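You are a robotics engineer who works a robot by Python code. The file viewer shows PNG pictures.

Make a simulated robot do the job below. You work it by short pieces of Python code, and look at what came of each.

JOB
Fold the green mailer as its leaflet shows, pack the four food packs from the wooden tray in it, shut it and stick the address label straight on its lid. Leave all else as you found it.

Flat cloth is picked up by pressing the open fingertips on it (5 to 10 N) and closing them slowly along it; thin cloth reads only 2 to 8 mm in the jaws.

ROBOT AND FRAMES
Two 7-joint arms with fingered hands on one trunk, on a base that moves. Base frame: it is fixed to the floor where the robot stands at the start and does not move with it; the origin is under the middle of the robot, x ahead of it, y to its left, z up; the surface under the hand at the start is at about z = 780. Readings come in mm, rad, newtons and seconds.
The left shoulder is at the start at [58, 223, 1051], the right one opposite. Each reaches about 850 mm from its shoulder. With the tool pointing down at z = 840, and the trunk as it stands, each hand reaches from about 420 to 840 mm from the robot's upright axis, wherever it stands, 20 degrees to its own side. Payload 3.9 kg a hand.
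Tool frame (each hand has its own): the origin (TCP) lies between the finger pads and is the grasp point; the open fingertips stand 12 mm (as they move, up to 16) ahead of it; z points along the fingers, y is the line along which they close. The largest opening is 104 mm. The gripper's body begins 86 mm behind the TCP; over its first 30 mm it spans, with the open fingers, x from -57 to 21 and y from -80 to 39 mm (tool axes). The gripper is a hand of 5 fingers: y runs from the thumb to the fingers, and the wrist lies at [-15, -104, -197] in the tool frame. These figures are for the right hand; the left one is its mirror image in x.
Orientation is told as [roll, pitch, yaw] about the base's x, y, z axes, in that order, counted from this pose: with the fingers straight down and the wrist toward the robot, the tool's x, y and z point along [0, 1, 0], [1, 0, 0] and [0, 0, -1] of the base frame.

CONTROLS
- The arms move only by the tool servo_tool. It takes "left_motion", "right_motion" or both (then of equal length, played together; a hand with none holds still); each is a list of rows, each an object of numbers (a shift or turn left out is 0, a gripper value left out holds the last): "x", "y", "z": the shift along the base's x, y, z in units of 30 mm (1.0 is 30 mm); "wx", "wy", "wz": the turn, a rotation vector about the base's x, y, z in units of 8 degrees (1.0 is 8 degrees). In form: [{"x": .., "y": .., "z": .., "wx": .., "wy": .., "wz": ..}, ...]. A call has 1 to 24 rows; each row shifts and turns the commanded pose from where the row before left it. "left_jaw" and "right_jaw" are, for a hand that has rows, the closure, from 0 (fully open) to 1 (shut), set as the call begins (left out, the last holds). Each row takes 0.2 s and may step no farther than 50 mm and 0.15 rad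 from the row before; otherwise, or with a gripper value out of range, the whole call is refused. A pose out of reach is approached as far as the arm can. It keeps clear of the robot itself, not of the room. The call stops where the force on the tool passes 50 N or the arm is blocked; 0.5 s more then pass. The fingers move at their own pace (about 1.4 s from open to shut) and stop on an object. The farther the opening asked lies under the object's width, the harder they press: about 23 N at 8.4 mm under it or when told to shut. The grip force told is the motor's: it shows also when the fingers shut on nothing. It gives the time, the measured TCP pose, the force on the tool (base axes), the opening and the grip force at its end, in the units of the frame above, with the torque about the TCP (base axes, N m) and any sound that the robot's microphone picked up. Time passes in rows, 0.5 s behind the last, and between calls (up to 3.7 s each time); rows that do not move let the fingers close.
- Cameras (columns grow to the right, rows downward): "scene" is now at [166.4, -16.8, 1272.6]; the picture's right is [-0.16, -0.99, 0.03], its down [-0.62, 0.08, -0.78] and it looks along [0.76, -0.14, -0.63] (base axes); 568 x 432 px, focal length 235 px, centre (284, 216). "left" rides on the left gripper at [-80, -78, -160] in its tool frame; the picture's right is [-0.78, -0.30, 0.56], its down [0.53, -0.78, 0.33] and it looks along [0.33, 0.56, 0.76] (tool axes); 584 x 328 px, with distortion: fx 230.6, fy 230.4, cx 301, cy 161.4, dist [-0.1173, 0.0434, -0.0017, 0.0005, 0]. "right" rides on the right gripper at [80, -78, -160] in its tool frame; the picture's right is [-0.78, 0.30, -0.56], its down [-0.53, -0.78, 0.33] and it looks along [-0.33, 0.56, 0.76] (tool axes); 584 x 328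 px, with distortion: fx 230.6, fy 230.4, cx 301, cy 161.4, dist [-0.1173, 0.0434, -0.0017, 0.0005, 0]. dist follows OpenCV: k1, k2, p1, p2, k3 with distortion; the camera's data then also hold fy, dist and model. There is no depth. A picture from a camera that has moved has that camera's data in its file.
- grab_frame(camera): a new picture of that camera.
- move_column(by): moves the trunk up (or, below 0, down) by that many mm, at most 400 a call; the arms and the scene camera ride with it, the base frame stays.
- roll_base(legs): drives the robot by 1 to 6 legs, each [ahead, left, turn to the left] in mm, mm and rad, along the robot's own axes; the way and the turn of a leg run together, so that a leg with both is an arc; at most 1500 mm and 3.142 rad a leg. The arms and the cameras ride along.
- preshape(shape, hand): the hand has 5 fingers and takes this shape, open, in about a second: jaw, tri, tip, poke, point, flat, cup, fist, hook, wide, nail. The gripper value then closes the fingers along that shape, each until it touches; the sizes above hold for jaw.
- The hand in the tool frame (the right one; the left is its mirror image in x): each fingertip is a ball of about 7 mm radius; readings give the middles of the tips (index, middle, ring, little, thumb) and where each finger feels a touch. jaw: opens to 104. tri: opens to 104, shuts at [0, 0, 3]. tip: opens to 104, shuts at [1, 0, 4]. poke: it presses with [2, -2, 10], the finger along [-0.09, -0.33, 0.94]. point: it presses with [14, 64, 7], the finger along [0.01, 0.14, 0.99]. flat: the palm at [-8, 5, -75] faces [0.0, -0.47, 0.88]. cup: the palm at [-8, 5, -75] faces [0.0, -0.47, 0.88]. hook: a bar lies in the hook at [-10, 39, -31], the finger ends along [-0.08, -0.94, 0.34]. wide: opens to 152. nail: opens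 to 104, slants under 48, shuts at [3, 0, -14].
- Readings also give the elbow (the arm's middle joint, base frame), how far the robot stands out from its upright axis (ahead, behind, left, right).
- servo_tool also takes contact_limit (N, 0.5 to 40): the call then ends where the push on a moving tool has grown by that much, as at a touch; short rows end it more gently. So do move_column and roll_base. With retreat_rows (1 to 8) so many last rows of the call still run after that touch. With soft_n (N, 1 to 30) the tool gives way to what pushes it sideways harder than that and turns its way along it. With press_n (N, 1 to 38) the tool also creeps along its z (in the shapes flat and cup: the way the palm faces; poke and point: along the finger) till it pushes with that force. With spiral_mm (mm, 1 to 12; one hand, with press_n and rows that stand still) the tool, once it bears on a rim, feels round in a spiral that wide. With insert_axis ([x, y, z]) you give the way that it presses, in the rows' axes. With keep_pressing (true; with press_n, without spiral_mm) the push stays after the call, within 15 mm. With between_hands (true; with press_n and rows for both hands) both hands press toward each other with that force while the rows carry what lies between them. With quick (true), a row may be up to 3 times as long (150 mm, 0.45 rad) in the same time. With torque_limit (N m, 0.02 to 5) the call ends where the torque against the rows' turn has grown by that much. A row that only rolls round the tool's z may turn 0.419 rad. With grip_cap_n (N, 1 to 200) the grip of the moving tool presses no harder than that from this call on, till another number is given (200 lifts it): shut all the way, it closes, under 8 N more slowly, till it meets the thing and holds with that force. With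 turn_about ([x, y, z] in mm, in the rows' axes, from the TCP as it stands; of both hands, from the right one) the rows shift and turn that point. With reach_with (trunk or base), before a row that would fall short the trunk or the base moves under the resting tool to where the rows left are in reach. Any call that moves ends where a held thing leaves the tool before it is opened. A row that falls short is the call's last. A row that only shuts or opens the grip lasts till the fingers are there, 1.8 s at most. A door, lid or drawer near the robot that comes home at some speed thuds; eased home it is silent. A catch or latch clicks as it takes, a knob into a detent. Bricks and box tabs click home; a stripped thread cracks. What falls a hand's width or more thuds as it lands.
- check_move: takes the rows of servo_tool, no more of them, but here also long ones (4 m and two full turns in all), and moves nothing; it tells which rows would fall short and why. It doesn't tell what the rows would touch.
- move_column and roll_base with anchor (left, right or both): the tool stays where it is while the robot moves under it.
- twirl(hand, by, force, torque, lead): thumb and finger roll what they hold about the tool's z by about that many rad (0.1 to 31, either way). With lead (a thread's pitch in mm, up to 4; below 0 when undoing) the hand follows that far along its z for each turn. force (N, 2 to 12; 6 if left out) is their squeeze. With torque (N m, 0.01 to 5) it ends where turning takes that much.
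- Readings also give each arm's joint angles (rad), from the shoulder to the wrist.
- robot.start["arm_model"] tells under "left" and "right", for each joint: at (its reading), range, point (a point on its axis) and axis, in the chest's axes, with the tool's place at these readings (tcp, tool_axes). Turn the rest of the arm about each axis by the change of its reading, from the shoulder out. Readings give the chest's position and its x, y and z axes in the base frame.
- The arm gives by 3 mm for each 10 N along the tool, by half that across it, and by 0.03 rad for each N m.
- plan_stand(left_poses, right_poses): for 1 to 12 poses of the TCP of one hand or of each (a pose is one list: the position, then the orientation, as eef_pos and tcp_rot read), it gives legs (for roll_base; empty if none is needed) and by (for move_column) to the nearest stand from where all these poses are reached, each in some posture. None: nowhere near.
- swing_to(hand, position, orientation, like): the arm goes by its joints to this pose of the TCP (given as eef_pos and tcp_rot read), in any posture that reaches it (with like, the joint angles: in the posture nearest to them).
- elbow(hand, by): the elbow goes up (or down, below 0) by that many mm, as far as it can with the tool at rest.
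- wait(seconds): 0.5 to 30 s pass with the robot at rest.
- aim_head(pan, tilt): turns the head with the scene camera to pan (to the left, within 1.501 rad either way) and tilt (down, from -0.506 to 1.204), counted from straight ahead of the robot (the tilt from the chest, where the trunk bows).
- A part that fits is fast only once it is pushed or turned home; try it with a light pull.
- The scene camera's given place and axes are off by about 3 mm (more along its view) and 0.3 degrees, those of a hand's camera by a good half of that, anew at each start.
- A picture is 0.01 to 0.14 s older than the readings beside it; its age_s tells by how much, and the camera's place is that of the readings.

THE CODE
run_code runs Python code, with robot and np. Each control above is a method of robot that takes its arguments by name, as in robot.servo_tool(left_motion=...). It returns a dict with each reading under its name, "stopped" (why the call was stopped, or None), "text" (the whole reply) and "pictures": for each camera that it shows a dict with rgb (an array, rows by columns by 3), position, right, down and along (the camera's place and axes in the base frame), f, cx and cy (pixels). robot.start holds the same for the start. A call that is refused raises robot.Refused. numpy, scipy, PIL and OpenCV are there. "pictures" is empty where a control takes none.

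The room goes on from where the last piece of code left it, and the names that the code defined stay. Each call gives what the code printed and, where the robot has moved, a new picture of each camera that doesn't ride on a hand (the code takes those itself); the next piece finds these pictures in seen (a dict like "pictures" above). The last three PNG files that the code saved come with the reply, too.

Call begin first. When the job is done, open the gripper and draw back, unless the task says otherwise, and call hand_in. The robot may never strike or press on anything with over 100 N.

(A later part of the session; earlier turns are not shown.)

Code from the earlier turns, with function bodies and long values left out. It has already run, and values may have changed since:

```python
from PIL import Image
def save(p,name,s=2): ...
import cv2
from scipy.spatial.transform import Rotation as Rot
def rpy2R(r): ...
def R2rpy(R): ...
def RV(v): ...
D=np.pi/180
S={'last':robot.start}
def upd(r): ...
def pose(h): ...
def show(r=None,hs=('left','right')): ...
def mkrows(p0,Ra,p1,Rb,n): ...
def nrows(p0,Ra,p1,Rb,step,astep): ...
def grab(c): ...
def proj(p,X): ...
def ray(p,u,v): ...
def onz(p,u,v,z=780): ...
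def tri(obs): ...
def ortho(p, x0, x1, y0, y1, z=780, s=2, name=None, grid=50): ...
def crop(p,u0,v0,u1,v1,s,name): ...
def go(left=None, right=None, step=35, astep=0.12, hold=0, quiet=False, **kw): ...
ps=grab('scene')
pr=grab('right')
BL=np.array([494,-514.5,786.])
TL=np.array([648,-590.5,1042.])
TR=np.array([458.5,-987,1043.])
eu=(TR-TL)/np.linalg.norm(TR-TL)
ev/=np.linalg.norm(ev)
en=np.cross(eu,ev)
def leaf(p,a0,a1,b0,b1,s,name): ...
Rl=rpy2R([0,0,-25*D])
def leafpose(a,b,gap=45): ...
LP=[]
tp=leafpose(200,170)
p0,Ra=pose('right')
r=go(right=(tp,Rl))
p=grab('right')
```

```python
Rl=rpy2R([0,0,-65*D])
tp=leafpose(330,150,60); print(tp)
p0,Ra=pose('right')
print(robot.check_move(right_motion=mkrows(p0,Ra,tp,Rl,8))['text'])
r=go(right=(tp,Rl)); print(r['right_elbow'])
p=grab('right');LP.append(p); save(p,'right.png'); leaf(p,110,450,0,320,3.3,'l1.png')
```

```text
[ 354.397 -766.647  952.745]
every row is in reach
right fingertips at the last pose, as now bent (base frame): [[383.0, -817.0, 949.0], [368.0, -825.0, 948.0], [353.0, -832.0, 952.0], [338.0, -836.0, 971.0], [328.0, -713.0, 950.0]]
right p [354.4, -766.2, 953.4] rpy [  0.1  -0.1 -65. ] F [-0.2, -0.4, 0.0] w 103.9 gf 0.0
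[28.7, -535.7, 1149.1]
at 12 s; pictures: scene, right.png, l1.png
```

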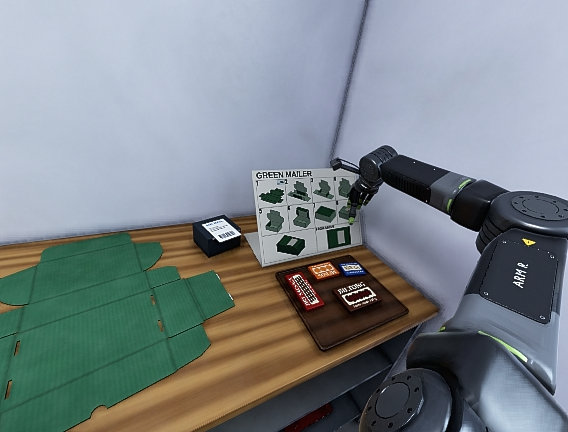

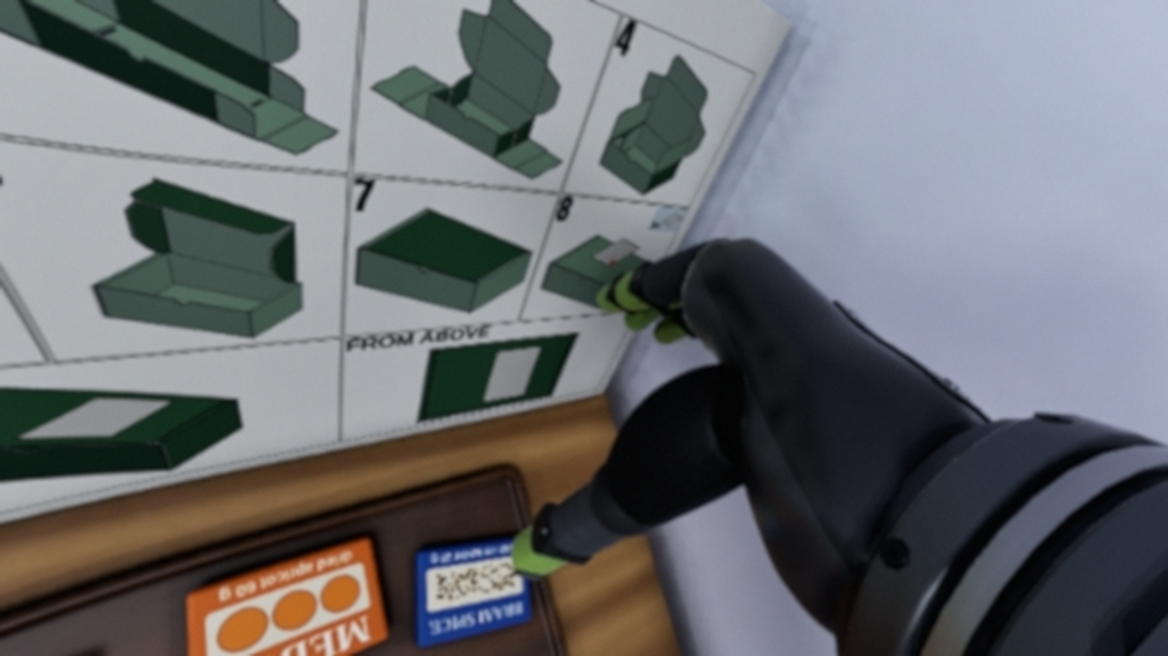

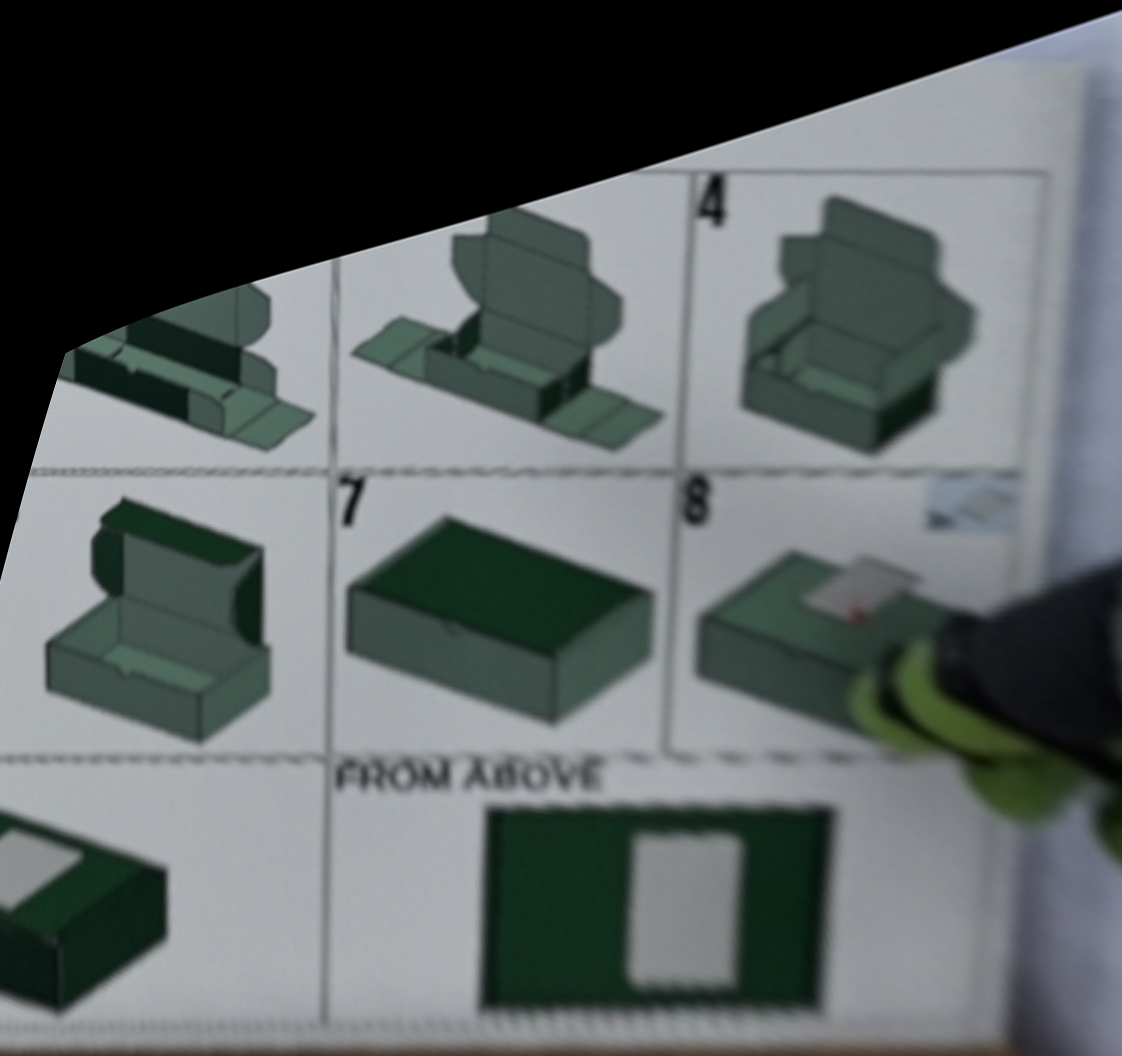

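```python
leaf(LP[-1],320,445,80,200,8,'l2.png')
r=go(right=([330,-600,1000],rpy2R([0,0,-25*D])))
p=grab('right'); P_tray0=p
r=go(right=([400,-330,900],rpy2R([0,0,10*D]))); print(r['right_elbow'])
p=grab('right'); save(p,'right.png')
r=upd(robot.aim_head(pan=-0.25,tilt=0.65))
```

```text
right p [328.8, -600.7, 999.2] rpy [ -0.4  -0.2 -25. ] F [-0.1, -0.2, 0.3] w 103.9 gf 0.0
right p [401.0, -329.7, 899.7] rpy [ 0.3 -0.2 10.2] F [0.4, -0.2, -0.4] w 103.9 gf 0.2
[63.9, -552.2, 1072.6]
at 19 s; pictures: scene, l2.png, right.png
```

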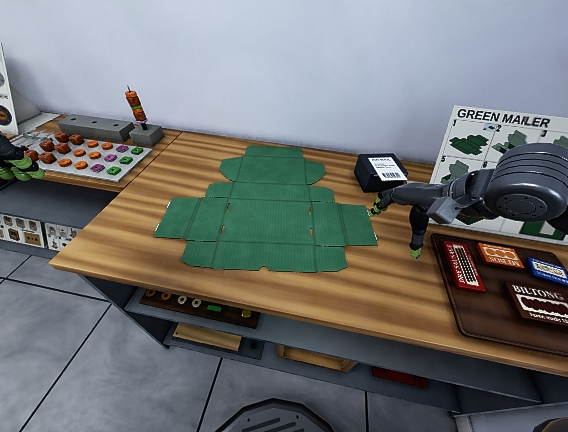

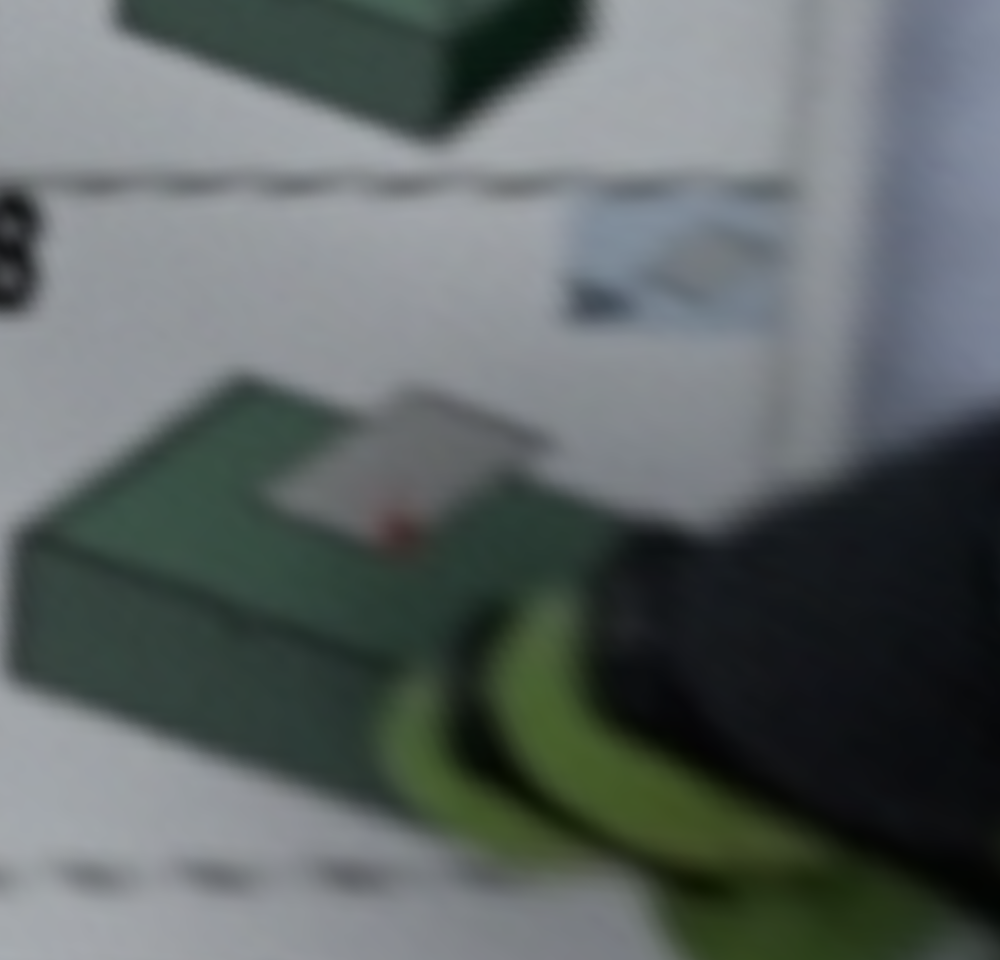

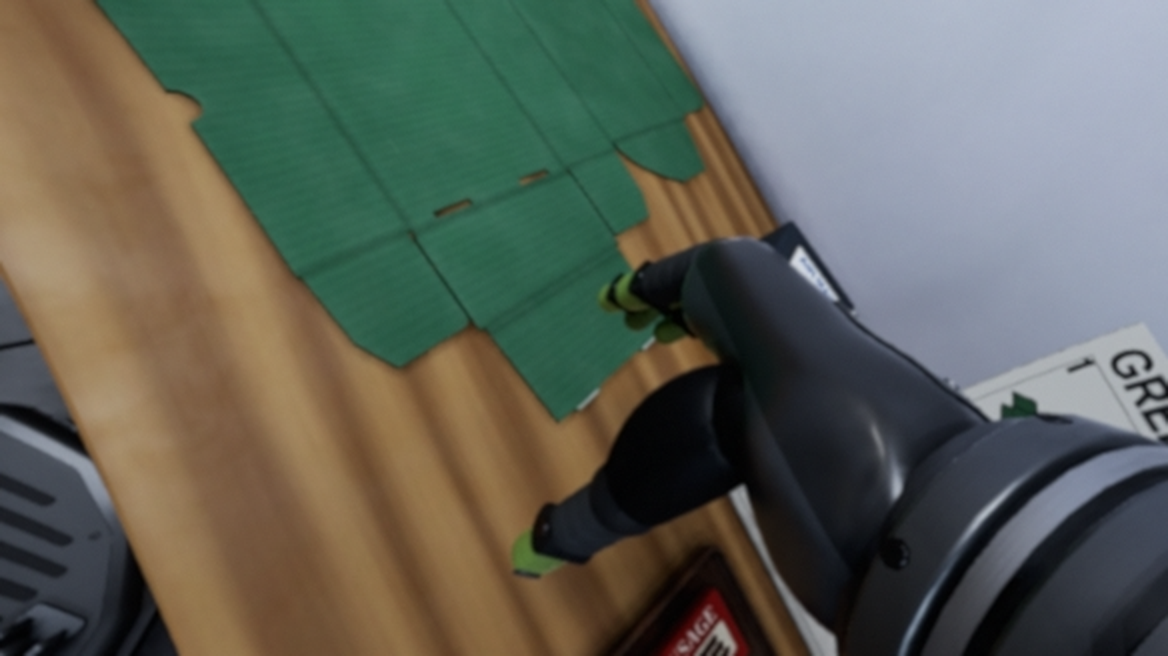

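```python
ps=grab('scene'); pr=grab('right')
E=[onz(ps,*q) for q in [(52,261),(567,377),(184,131)]]; print(E)
d=E[1]-E[0]; print(np.degrees(np.arctan2(d[1],d[0]))+90)
r=go(right=([420,-300,980],rpy2R([0,0,0*D])))
r=upd(robot.aim_head(pan=-0.3,tilt=1.15))
ps=grab('scene'); save(ps,'scene.png')
pl=grab('left'); save(pl,'left.png')
print(r['stands out'])
```

```text
[array([571.089, 402.297, 780.   ]), array([ 110.136, -551.955,  780.   ]), array([1158.695,  136.583,  780.   ])]
-25.78296759104377
right p [419.7, -298.8, 980.8] rpy [-0.3  0.3 -0.1] F [0.1, -0.4, -0.5] w 103.9 gf 0.1
[508.0, 424.0, 569.0, 600.0]
at 21 s; pictures: scene, scene.png, left.png
```

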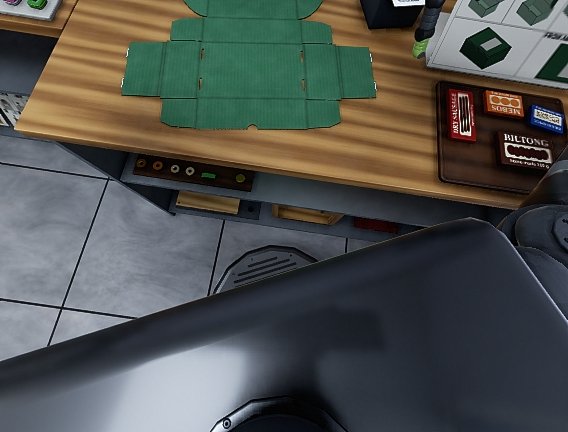

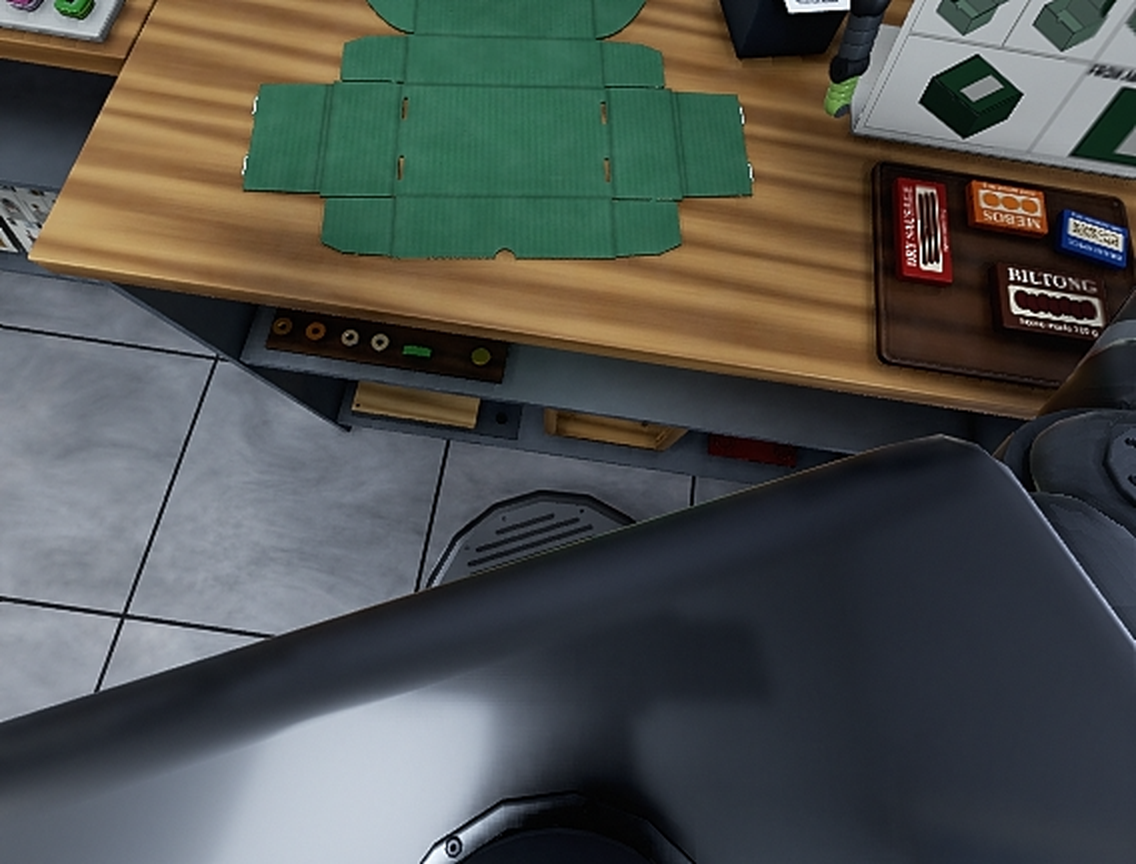

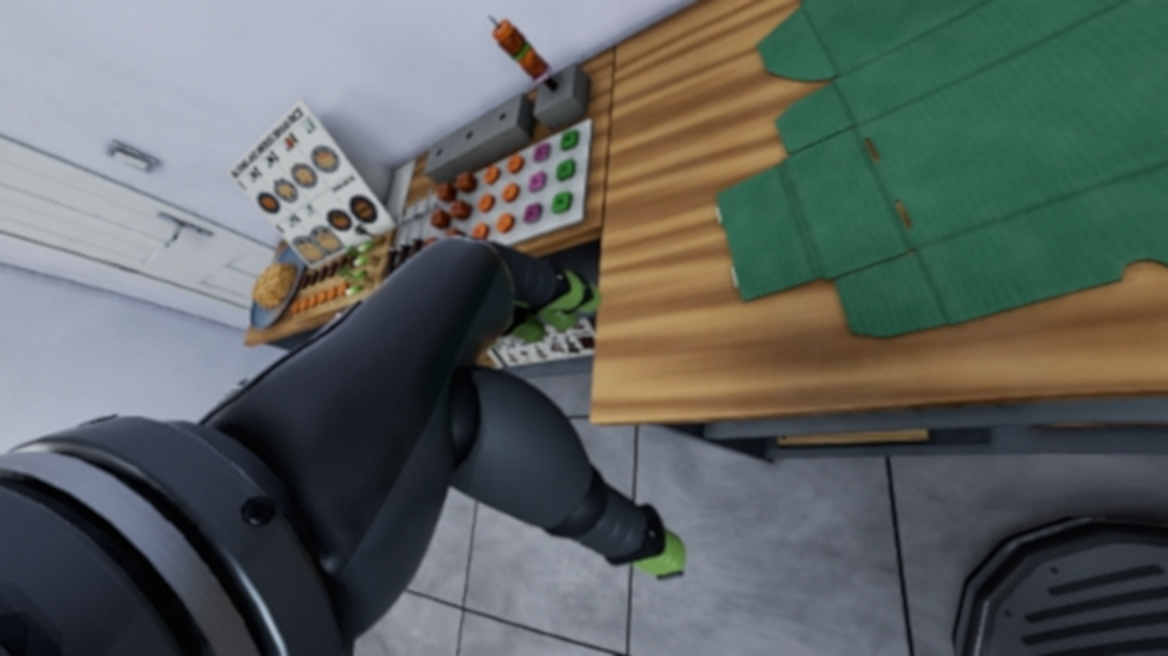

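```python
r=upd(robot.roll_base(legs=[[29,175,0],[0,0,-0.448]])); show(r); print(r['robot x, y, heading'])
r=upd(robot.aim_head(pan=0,tilt=0.75))
TH=-25.8*D
RT=RV([0,0,TH])
def W(p): return RT@np.array(p,float)   # table frame -> base frame
def Tb(p): return RT.T@np.array(p,float)
def WR(roll=0,pitch=0,yaw=0): return RT@rpy2R([roll*D,pitch*D,yaw*D])
def tcam(p):
    q=dict(p)
    for k in ('position','right','down','along'): q[k]=Tb(p[k])
    return q
def cam(c): return tcam(grab(c))
p=cam('scene'); P1=p
ortho(p,280,1000,-250,560,s=1.5,name='o2.png')
```

```text
left p [519.4, 194.8, 1058.7] rpy [  0.2   0.1 -25.8] F [-0.4, -0.7, 0.1] w 103.7 gf 0.0
right p [275.9, -278.2, 980.5] rpy [ -0.2   0.2 -25.8] F [-0.1, 0.4, -0.8] w 103.9 gf 0.1
[27.7, 174.3, -0.445]
at 25 s; pictures: scene, o2.png
```

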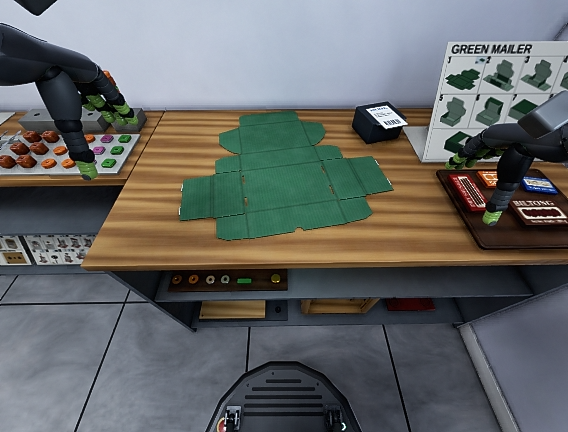

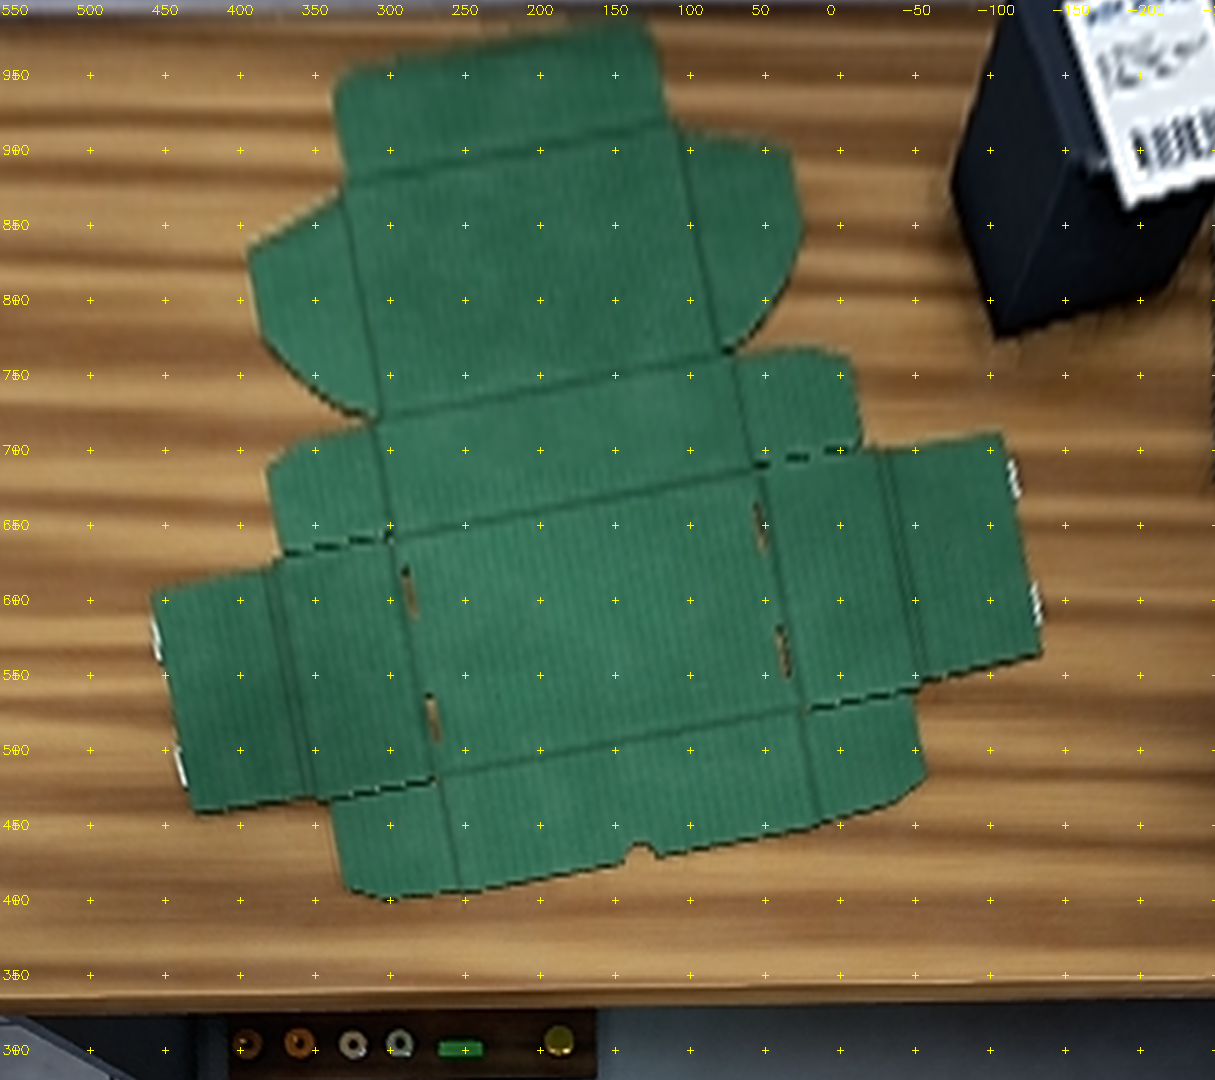

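```python
TH=-25.0*D; RT=RV([0,0,TH])
def E(roll=0,pitch=0,yaw=0): return rpy2R([roll*D,pitch*D,yaw*D])   # in table frame
def tp_(h,r=None):
    r=r or S['last']; return Tb(r[h+'_eef_pos']), RT.T@rpy2R(r[h+'_tcp_rot'])
def tips(h,r=None):
    r=r or S['last']; p,R=tp_(h,r); return p+np.array(r[h+'_fingertips'])@R.T
BASEKEYS=set(robot.start.keys())
def st(r=None,hs=('left','right')):
    r=r or S['last']
    if r.get('stopped'): print('STOPPED:',r['stopped'])
    for h in hs:
        p,R=tp_(h,r)
        print(h[0].upper(),np.round(p,1),'rpy',np.round(R2rpy(R)/D,1),'F',np.round(Tb(r[h+'_wrist_force']),1),'w',r[h+'_width'],'gf',r[h+'_finger_force'])
    for k in r:
        if k not in BASEKEYS and 'joints allow' not in k: print('  ',k,':',r[k])
def rows_of(p0,Ra,wps):
    out=[]
    for p,R in wps:
        dp=W(np.array(p,float)-p0)/30; dw=W(Rot.from_matrix(R@Ra.T).as_rotvec())/(8*D)
        out.append(dict(x=dp[0],y=dp[1],z=dp[2],wx=dw[0],wy=dw[1],wz=dw[2])); p0,Ra=np.array(p,float),R
    return out
def lerp(a,b,n):
    w=Rot.from_matrix(b[1]@a[1].T).as_rotvec()
    return [(a[0]+(np.array(b[0],float)-a[0])*k/n, RV(w*k/n)@a[1]) for k in range(1,n+1)]
def path(left=None,right=None,hold=0,quiet=False,check=False,**kw):
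    T={h:t for h,t in (('left',left),('right',right)) if t is not None}
    n=max(len(t) for t in T.values())+hold
    rows={h:rows_of(*tp_(h),t) for h,t in T.items()}
    for h in rows: rows[h]+= [dict(x=0)]*(n-len(rows[h]))
    if check:
        print(robot.check_move(**{h+'_motion':rows[h][:24] for h in rows})['text']); return
    for i in range(0,n,24):
        r=upd(robot.servo_tool(**{h+'_motion':rows[h][i:i+24] for h in rows},**kw))
        if r['stopped']: break
    if not quiet or r['stopped']: st(r,tuple(T))
    return r
def mv(left=None,right=None,step=35,astep=0.12,**kw):
    T={h:t for h,t in (('left',left),('right',right)) if t is not None}
    A={}
    for h,t in T.items():
        a=tp_(h); A[h]=(a,(a[0] if t[0] is None else np.array(t[0],float),a[1] if t[1] is None else t[1]))
    n=max(nrows(*a,*b,step,astep) for a,b in A.values())
    return path(**{h:lerp(a,b,n) for h,(a,b) in A.items()},**kw)
def rel(h,d,n=1,hold=0,quiet=False,**kw):
    dp=W(d)/30/n
    r=upd(robot.servo_tool(**{h+'_motion':[dict(x=dp[0],y=dp[1],z=dp[2])]*n+[dict(x=0)]*hold},**kw))
    if not quiet or r['stopped']: st(r,(h,))
    return r
def jaw(h,v,n=1,**kw):
    r=upd(robot.servo_tool(**{h+'_motion':[dict(x=0)]*n,h+'_jaw':v},**kw)); return r
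def shape(h,s): return upd(robot.preshape(shape=s,hand=h))
r=mv(left=([450,330,950],E(0,0,-60)),right=([450,60,950],E(0,0,70)))
r=shape('right','nail'); r=jaw('right',0.6); print(r['right_fingertips'],r['right_width'])
r=shape('left','point'); print(r['left_fingertips'])
ps=cam('scene'); save(ps,'scene.png'); save(cam('right'),'right.png'); save(cam('left'),'left.png')
```

```text
L [450.3 330.5 952.3] rpy [ -0.2  -0.2 -59.7] F [-0.3  0.3 -0.5] w 103.7 gf 0.0
R [451.1  60.4 950. ] rpy [ 0.1 -0.2 69.7] F [ 1.  -0.2 -0.3] w 103.9 gf 0.2
[[2.0, 28.1, -14.5], [-9.0, -4.1, -47.2], [-25.3, -6.8, -55.3], [-36.4, -7.6, -62.6], [0.7, -29.1, -15.5]] 42.3
[[-13.1, 66.0, -1.8], [10.7, -6.6, -55.3], [25.4, -10.6, -59.3], [38.1, -11.2, -61.8], [-18.1, 33.6, -28.1]]
at 34 s; pictures: scene, scene.png, right.png, left.png
```

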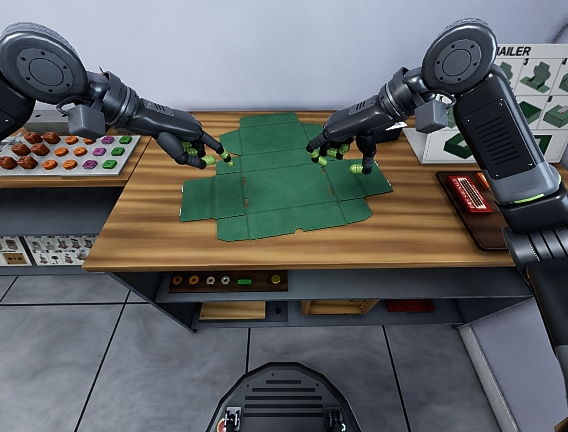

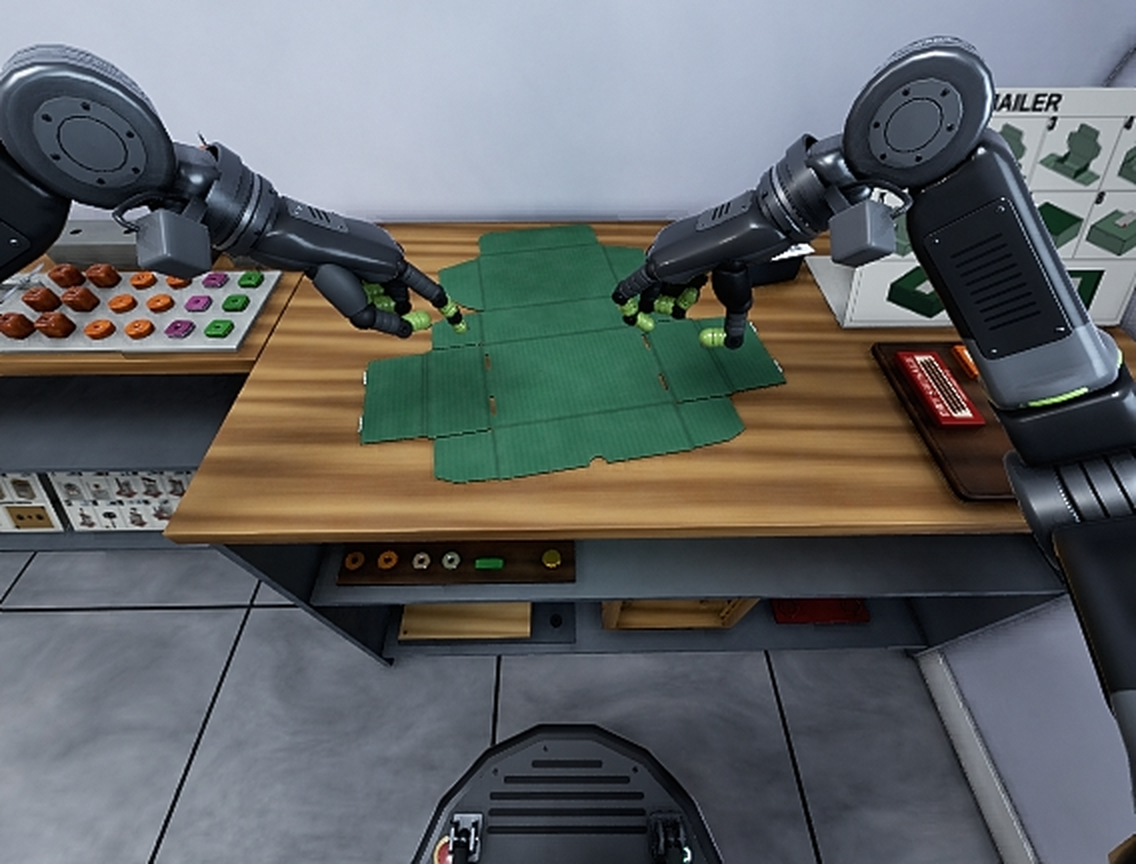

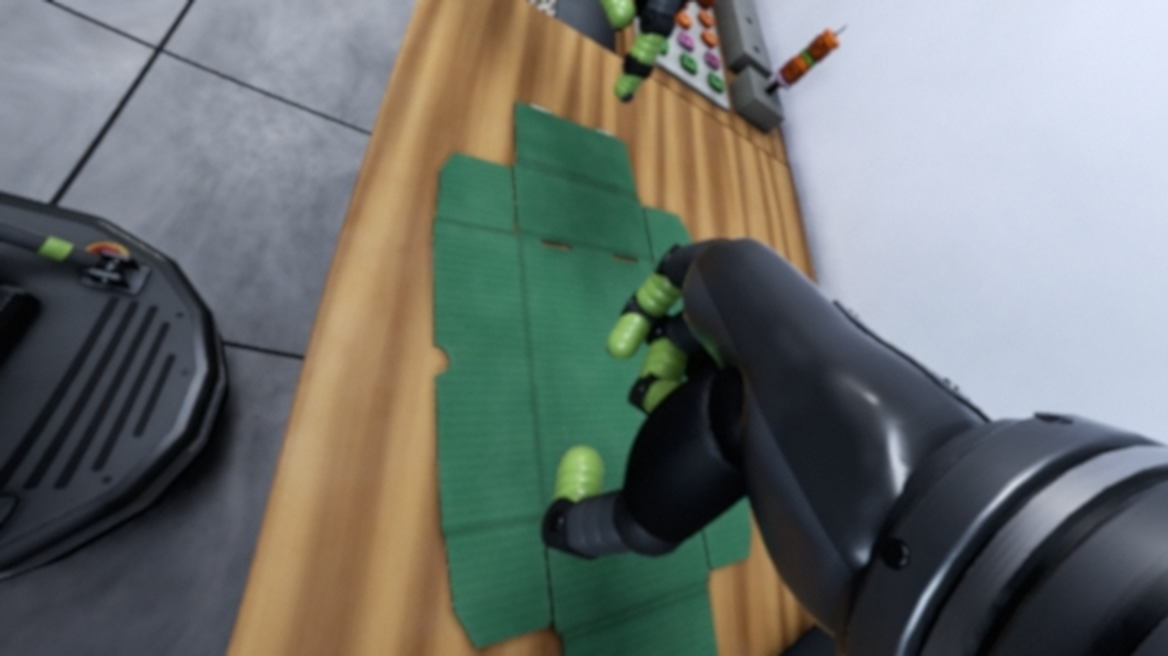

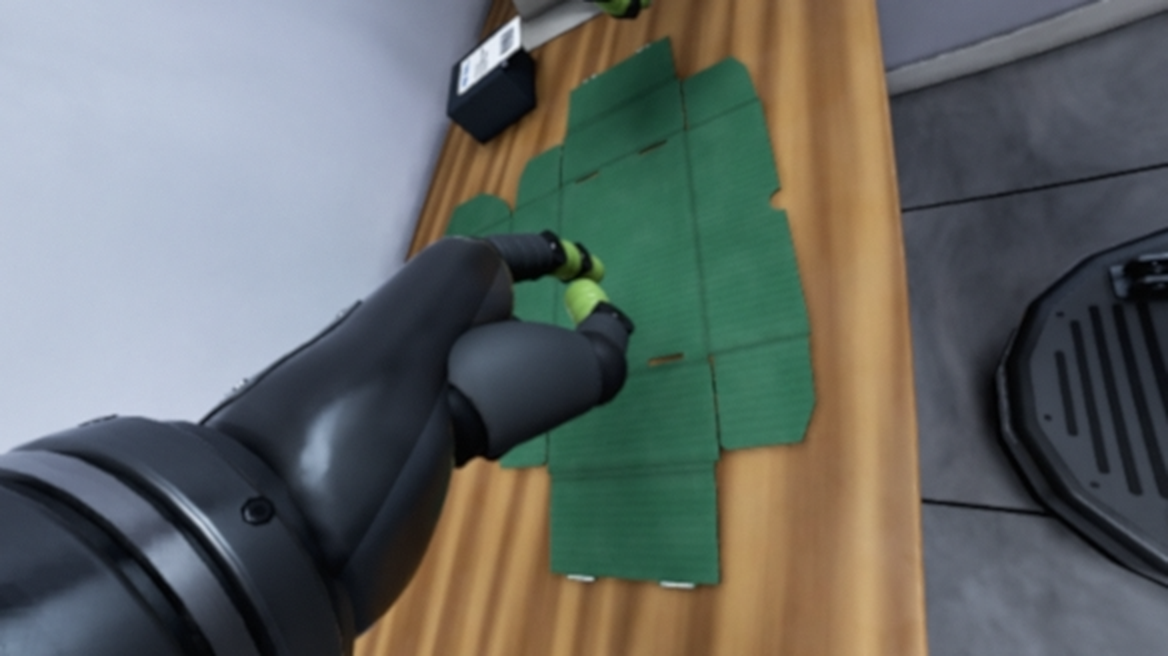

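```python
r=mv(left=([430,420,980],E(0,0,-20)))
Rv=RV([0,25*D,0])@E(0,-20,90)
mv(right=([400,190,1080],Rv),check=True)
r=mv(right=([400,190,1080],Rv))
r=upd(robot.aim_head(pan=-0.15,tilt=0.35))
def handview(h,p,s=2.2,xt=5):
    P,R=tp_(h)
    Y,Z=np.meshgrid(np.arange(130,-130,-1/s),np.arange(-170,40,1/s))
    X=P+np.c_[np.full(Y.size,xt),Y.ravel(),Z.ravel()]@R.T
    uv=proj(p,X).reshape(Y.shape+(2,)).astype(np.float32)
    im=cv2.remap(p['rgb'],uv[...,0],uv[...,1],cv2.INTER_CUBIC)
    for y in range(-125,126,25):
        for z in range(-150,26,25):
            cv2.drawMarker(im,(int((130-y)*s),int((z+170)*s)),(255,0,0) if (y==0 and z==0) else (255,255,0),cv2.MARKER_CROSS,5,1)
    for t in S['last'][h+'_fingertips']:
        cv2.circle(im,(int((130-t[1])*s),int((t[2]+170)*s)),int(7*s),(255,0,255),1)
    return im
HV={}
for s_,j in [('nail',0.6),('jaw',0),('jaw',1),('point',0),('poke',0),('hook',0),('flat',0),('wide',0)]:
    r=shape('right',s_); r=jaw('right',j,n=4)
    im=handview('right',cam('scene')); cv2.putText(im,'%s %.1f'%(s_,j),(5,20),0,0.7,(255,0,0),2); HV[(s_,j)]=im
    print(s_,j,r['right_fingertips'])
L=list(HV.values())
Image.fromarray(np.vstack([np.hstack(L[0:2]),np.hstack(L[2:4])])).save('h1.png')
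Image.fromarray(np.vstack([np.hstack(L[4:6]),np.hstack(L[6:8])])).save('h2.png')
```

```text
L [429.2 420.2 979.3] rpy [  0.    0.1 -20.1] F [ 0.1 -0.4 -0.2] w 96.1 gf 0.0
every row is in reach
right fingertips at the last pose, as now bent (base frame): [[459.0, 20.0, 1100.0], [457.0, -25.0, 1114.0], [471.0, -37.0, 1113.0], [481.0, -46.0, 1114.0], [429.0, -26.0, 1083.0]]
R [ 399.   190.2 1079.8] rpy [ 26.1 -18.2  81.6] F [0.  0.1 0.3] w 42.3 gf 0.0
nail 0.6 [[1.4, 26.8, -13.9], [-9.0, -4.1, -47.2], [-24.4, -7.2, -56.3], [-36.4, -7.6, -62.6], [1.9, -29.3, -15.1]]
jaw 0 [[6.3, 59.3, 2.3], [-10.7, 59.0, 4.3], [-28.3, 58.5, 0.2], [-42.8, 56.9, -19.2], [0.0, -60.3, 0.6]]
jaw 1 [[7.7, 3.2, 4.1], [-11.9, 1.9, 3.5], [-27.1, 2.8, -0.1], [-43.5, 5.8, -13.4], [-1.5, -1.4, 1.0]]
point 0 [[13.8, 62.1, 0.4], [-10.0, -6.8, -58.2], [-24.4, -8.9, -63.7], [-36.6, -9.6, -67.1], [17.7, 31.3, -26.3]]
poke 0 [[2.4, 1.8, 3.0], [-9.4, -3.5, -46.6], [-25.4, -6.6, -55.0], [-36.9, -8.6, -62.4], [5.8, -3.3, -40.6]]
hook 0 [[7.7, 33.1, -16.8], [-10.7, 37.5, -10.1], [-27.8, 30.5, -14.4], [-47.7, 21.7, -30.1], [49.2, 48.1, -42.0]]
flat 0 [[11.2, 95.5, -25.4], [-10.5, 106.0, -19.8], [-32.8, 97.7, -24.4], [-53.8, 74.0, -32.7], [39.9, 56.8, -46.8]]
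wide 0 [[5.8, 81.9, -14.7], [-11.4, 82.8, -12.5], [-26.4, 83.3, -17.5], [-45.8, 78.0, -38.2], [0.1, -84.0, -14.5]]
at 61 s; pictures: scene, h1.png, h2.png
```

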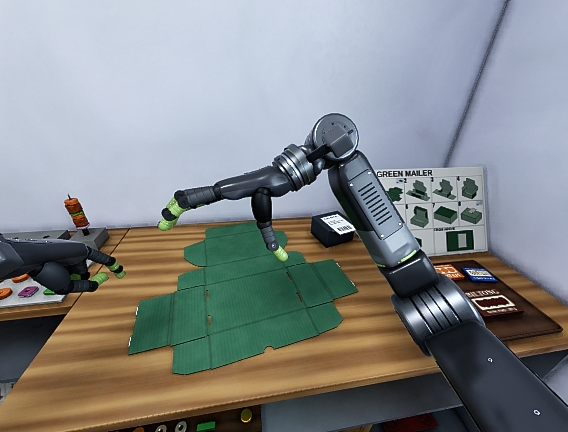

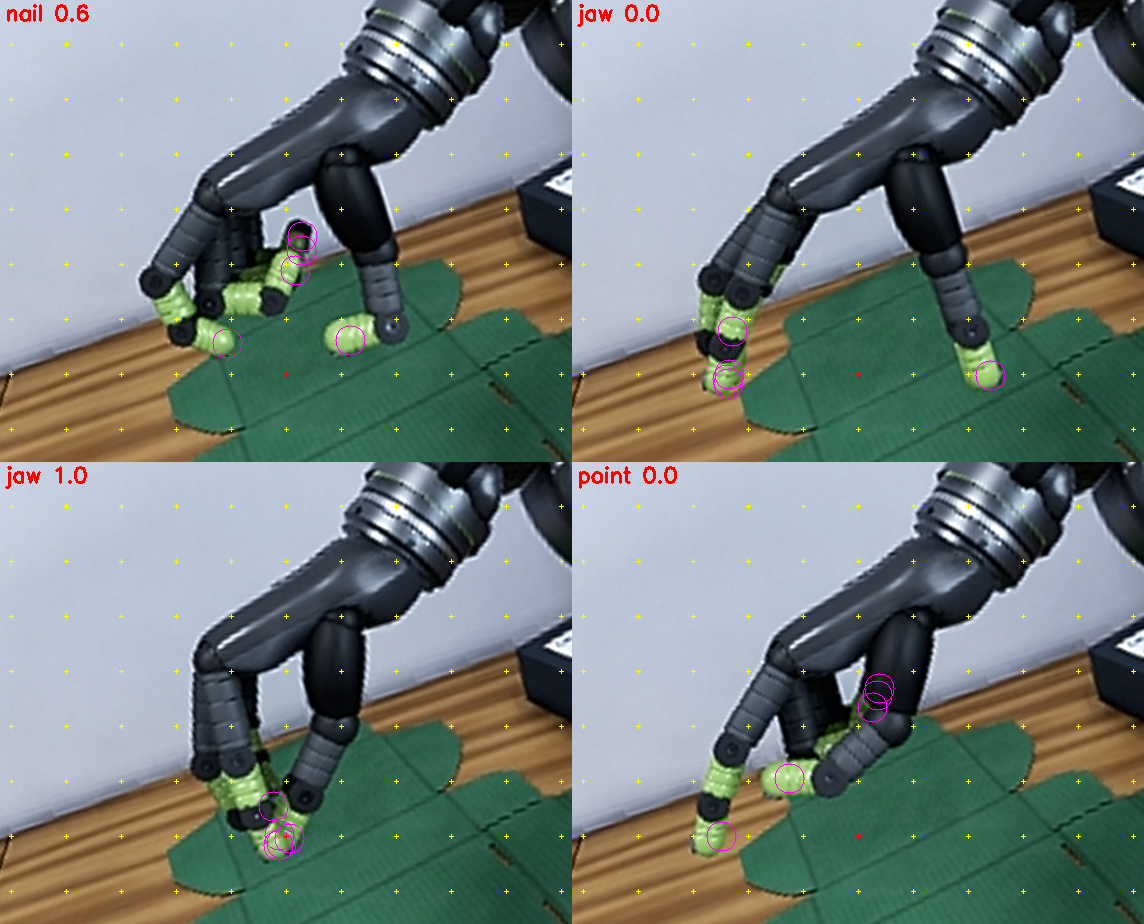

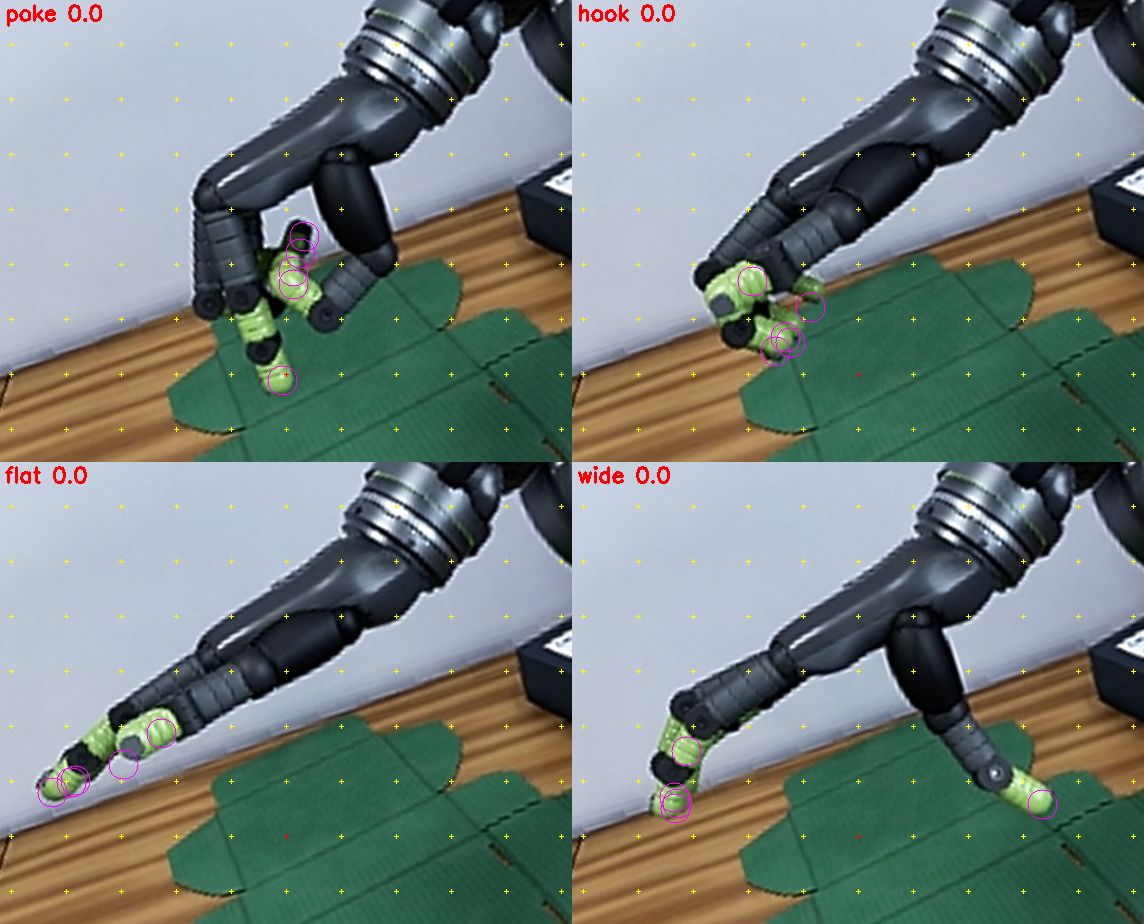

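```python
r=shape('right','poke'); r=shape('left','poke')
r=mv(right=([430,-130,980],E(0,0,20)))
r=upd(robot.aim_head(pan=0,tilt=0.55))
def avgcam(c,n=4):
    ps=[cam(c) for _ in range(n)]; p=dict(ps[0]); p['rgb']=np.mean([q['rgb'] for q in ps],0).astype(np.uint8); return p
p=avgcam('scene'); P2=p
def ortho2(p,c,ang,x0,x1,y0,y1,z=780,s=2,name=None,grid=50):
    q=dict(p); Rz=RV([0,0,-ang*D])
    q['position']=Rz@(p['position']-np.array([c[0],c[1],0]))
    for k in ('right','down','along'): q[k]=Rz@p[k]
    return ortho(q,x0,x1,y0,y1,z,s,name,grid)
ortho2(p,(585,152),10.0,-270,420,-320,320,z=781,s=2,name='o2.png');
```

```text
R [ 428.4 -130.9  978. ] rpy [ 0.2  0.1 20.2] F [ 0.1  0.5 -0.8] w 0.0 gf 0.1
at 68 s; pictures: scene, o2.png
```

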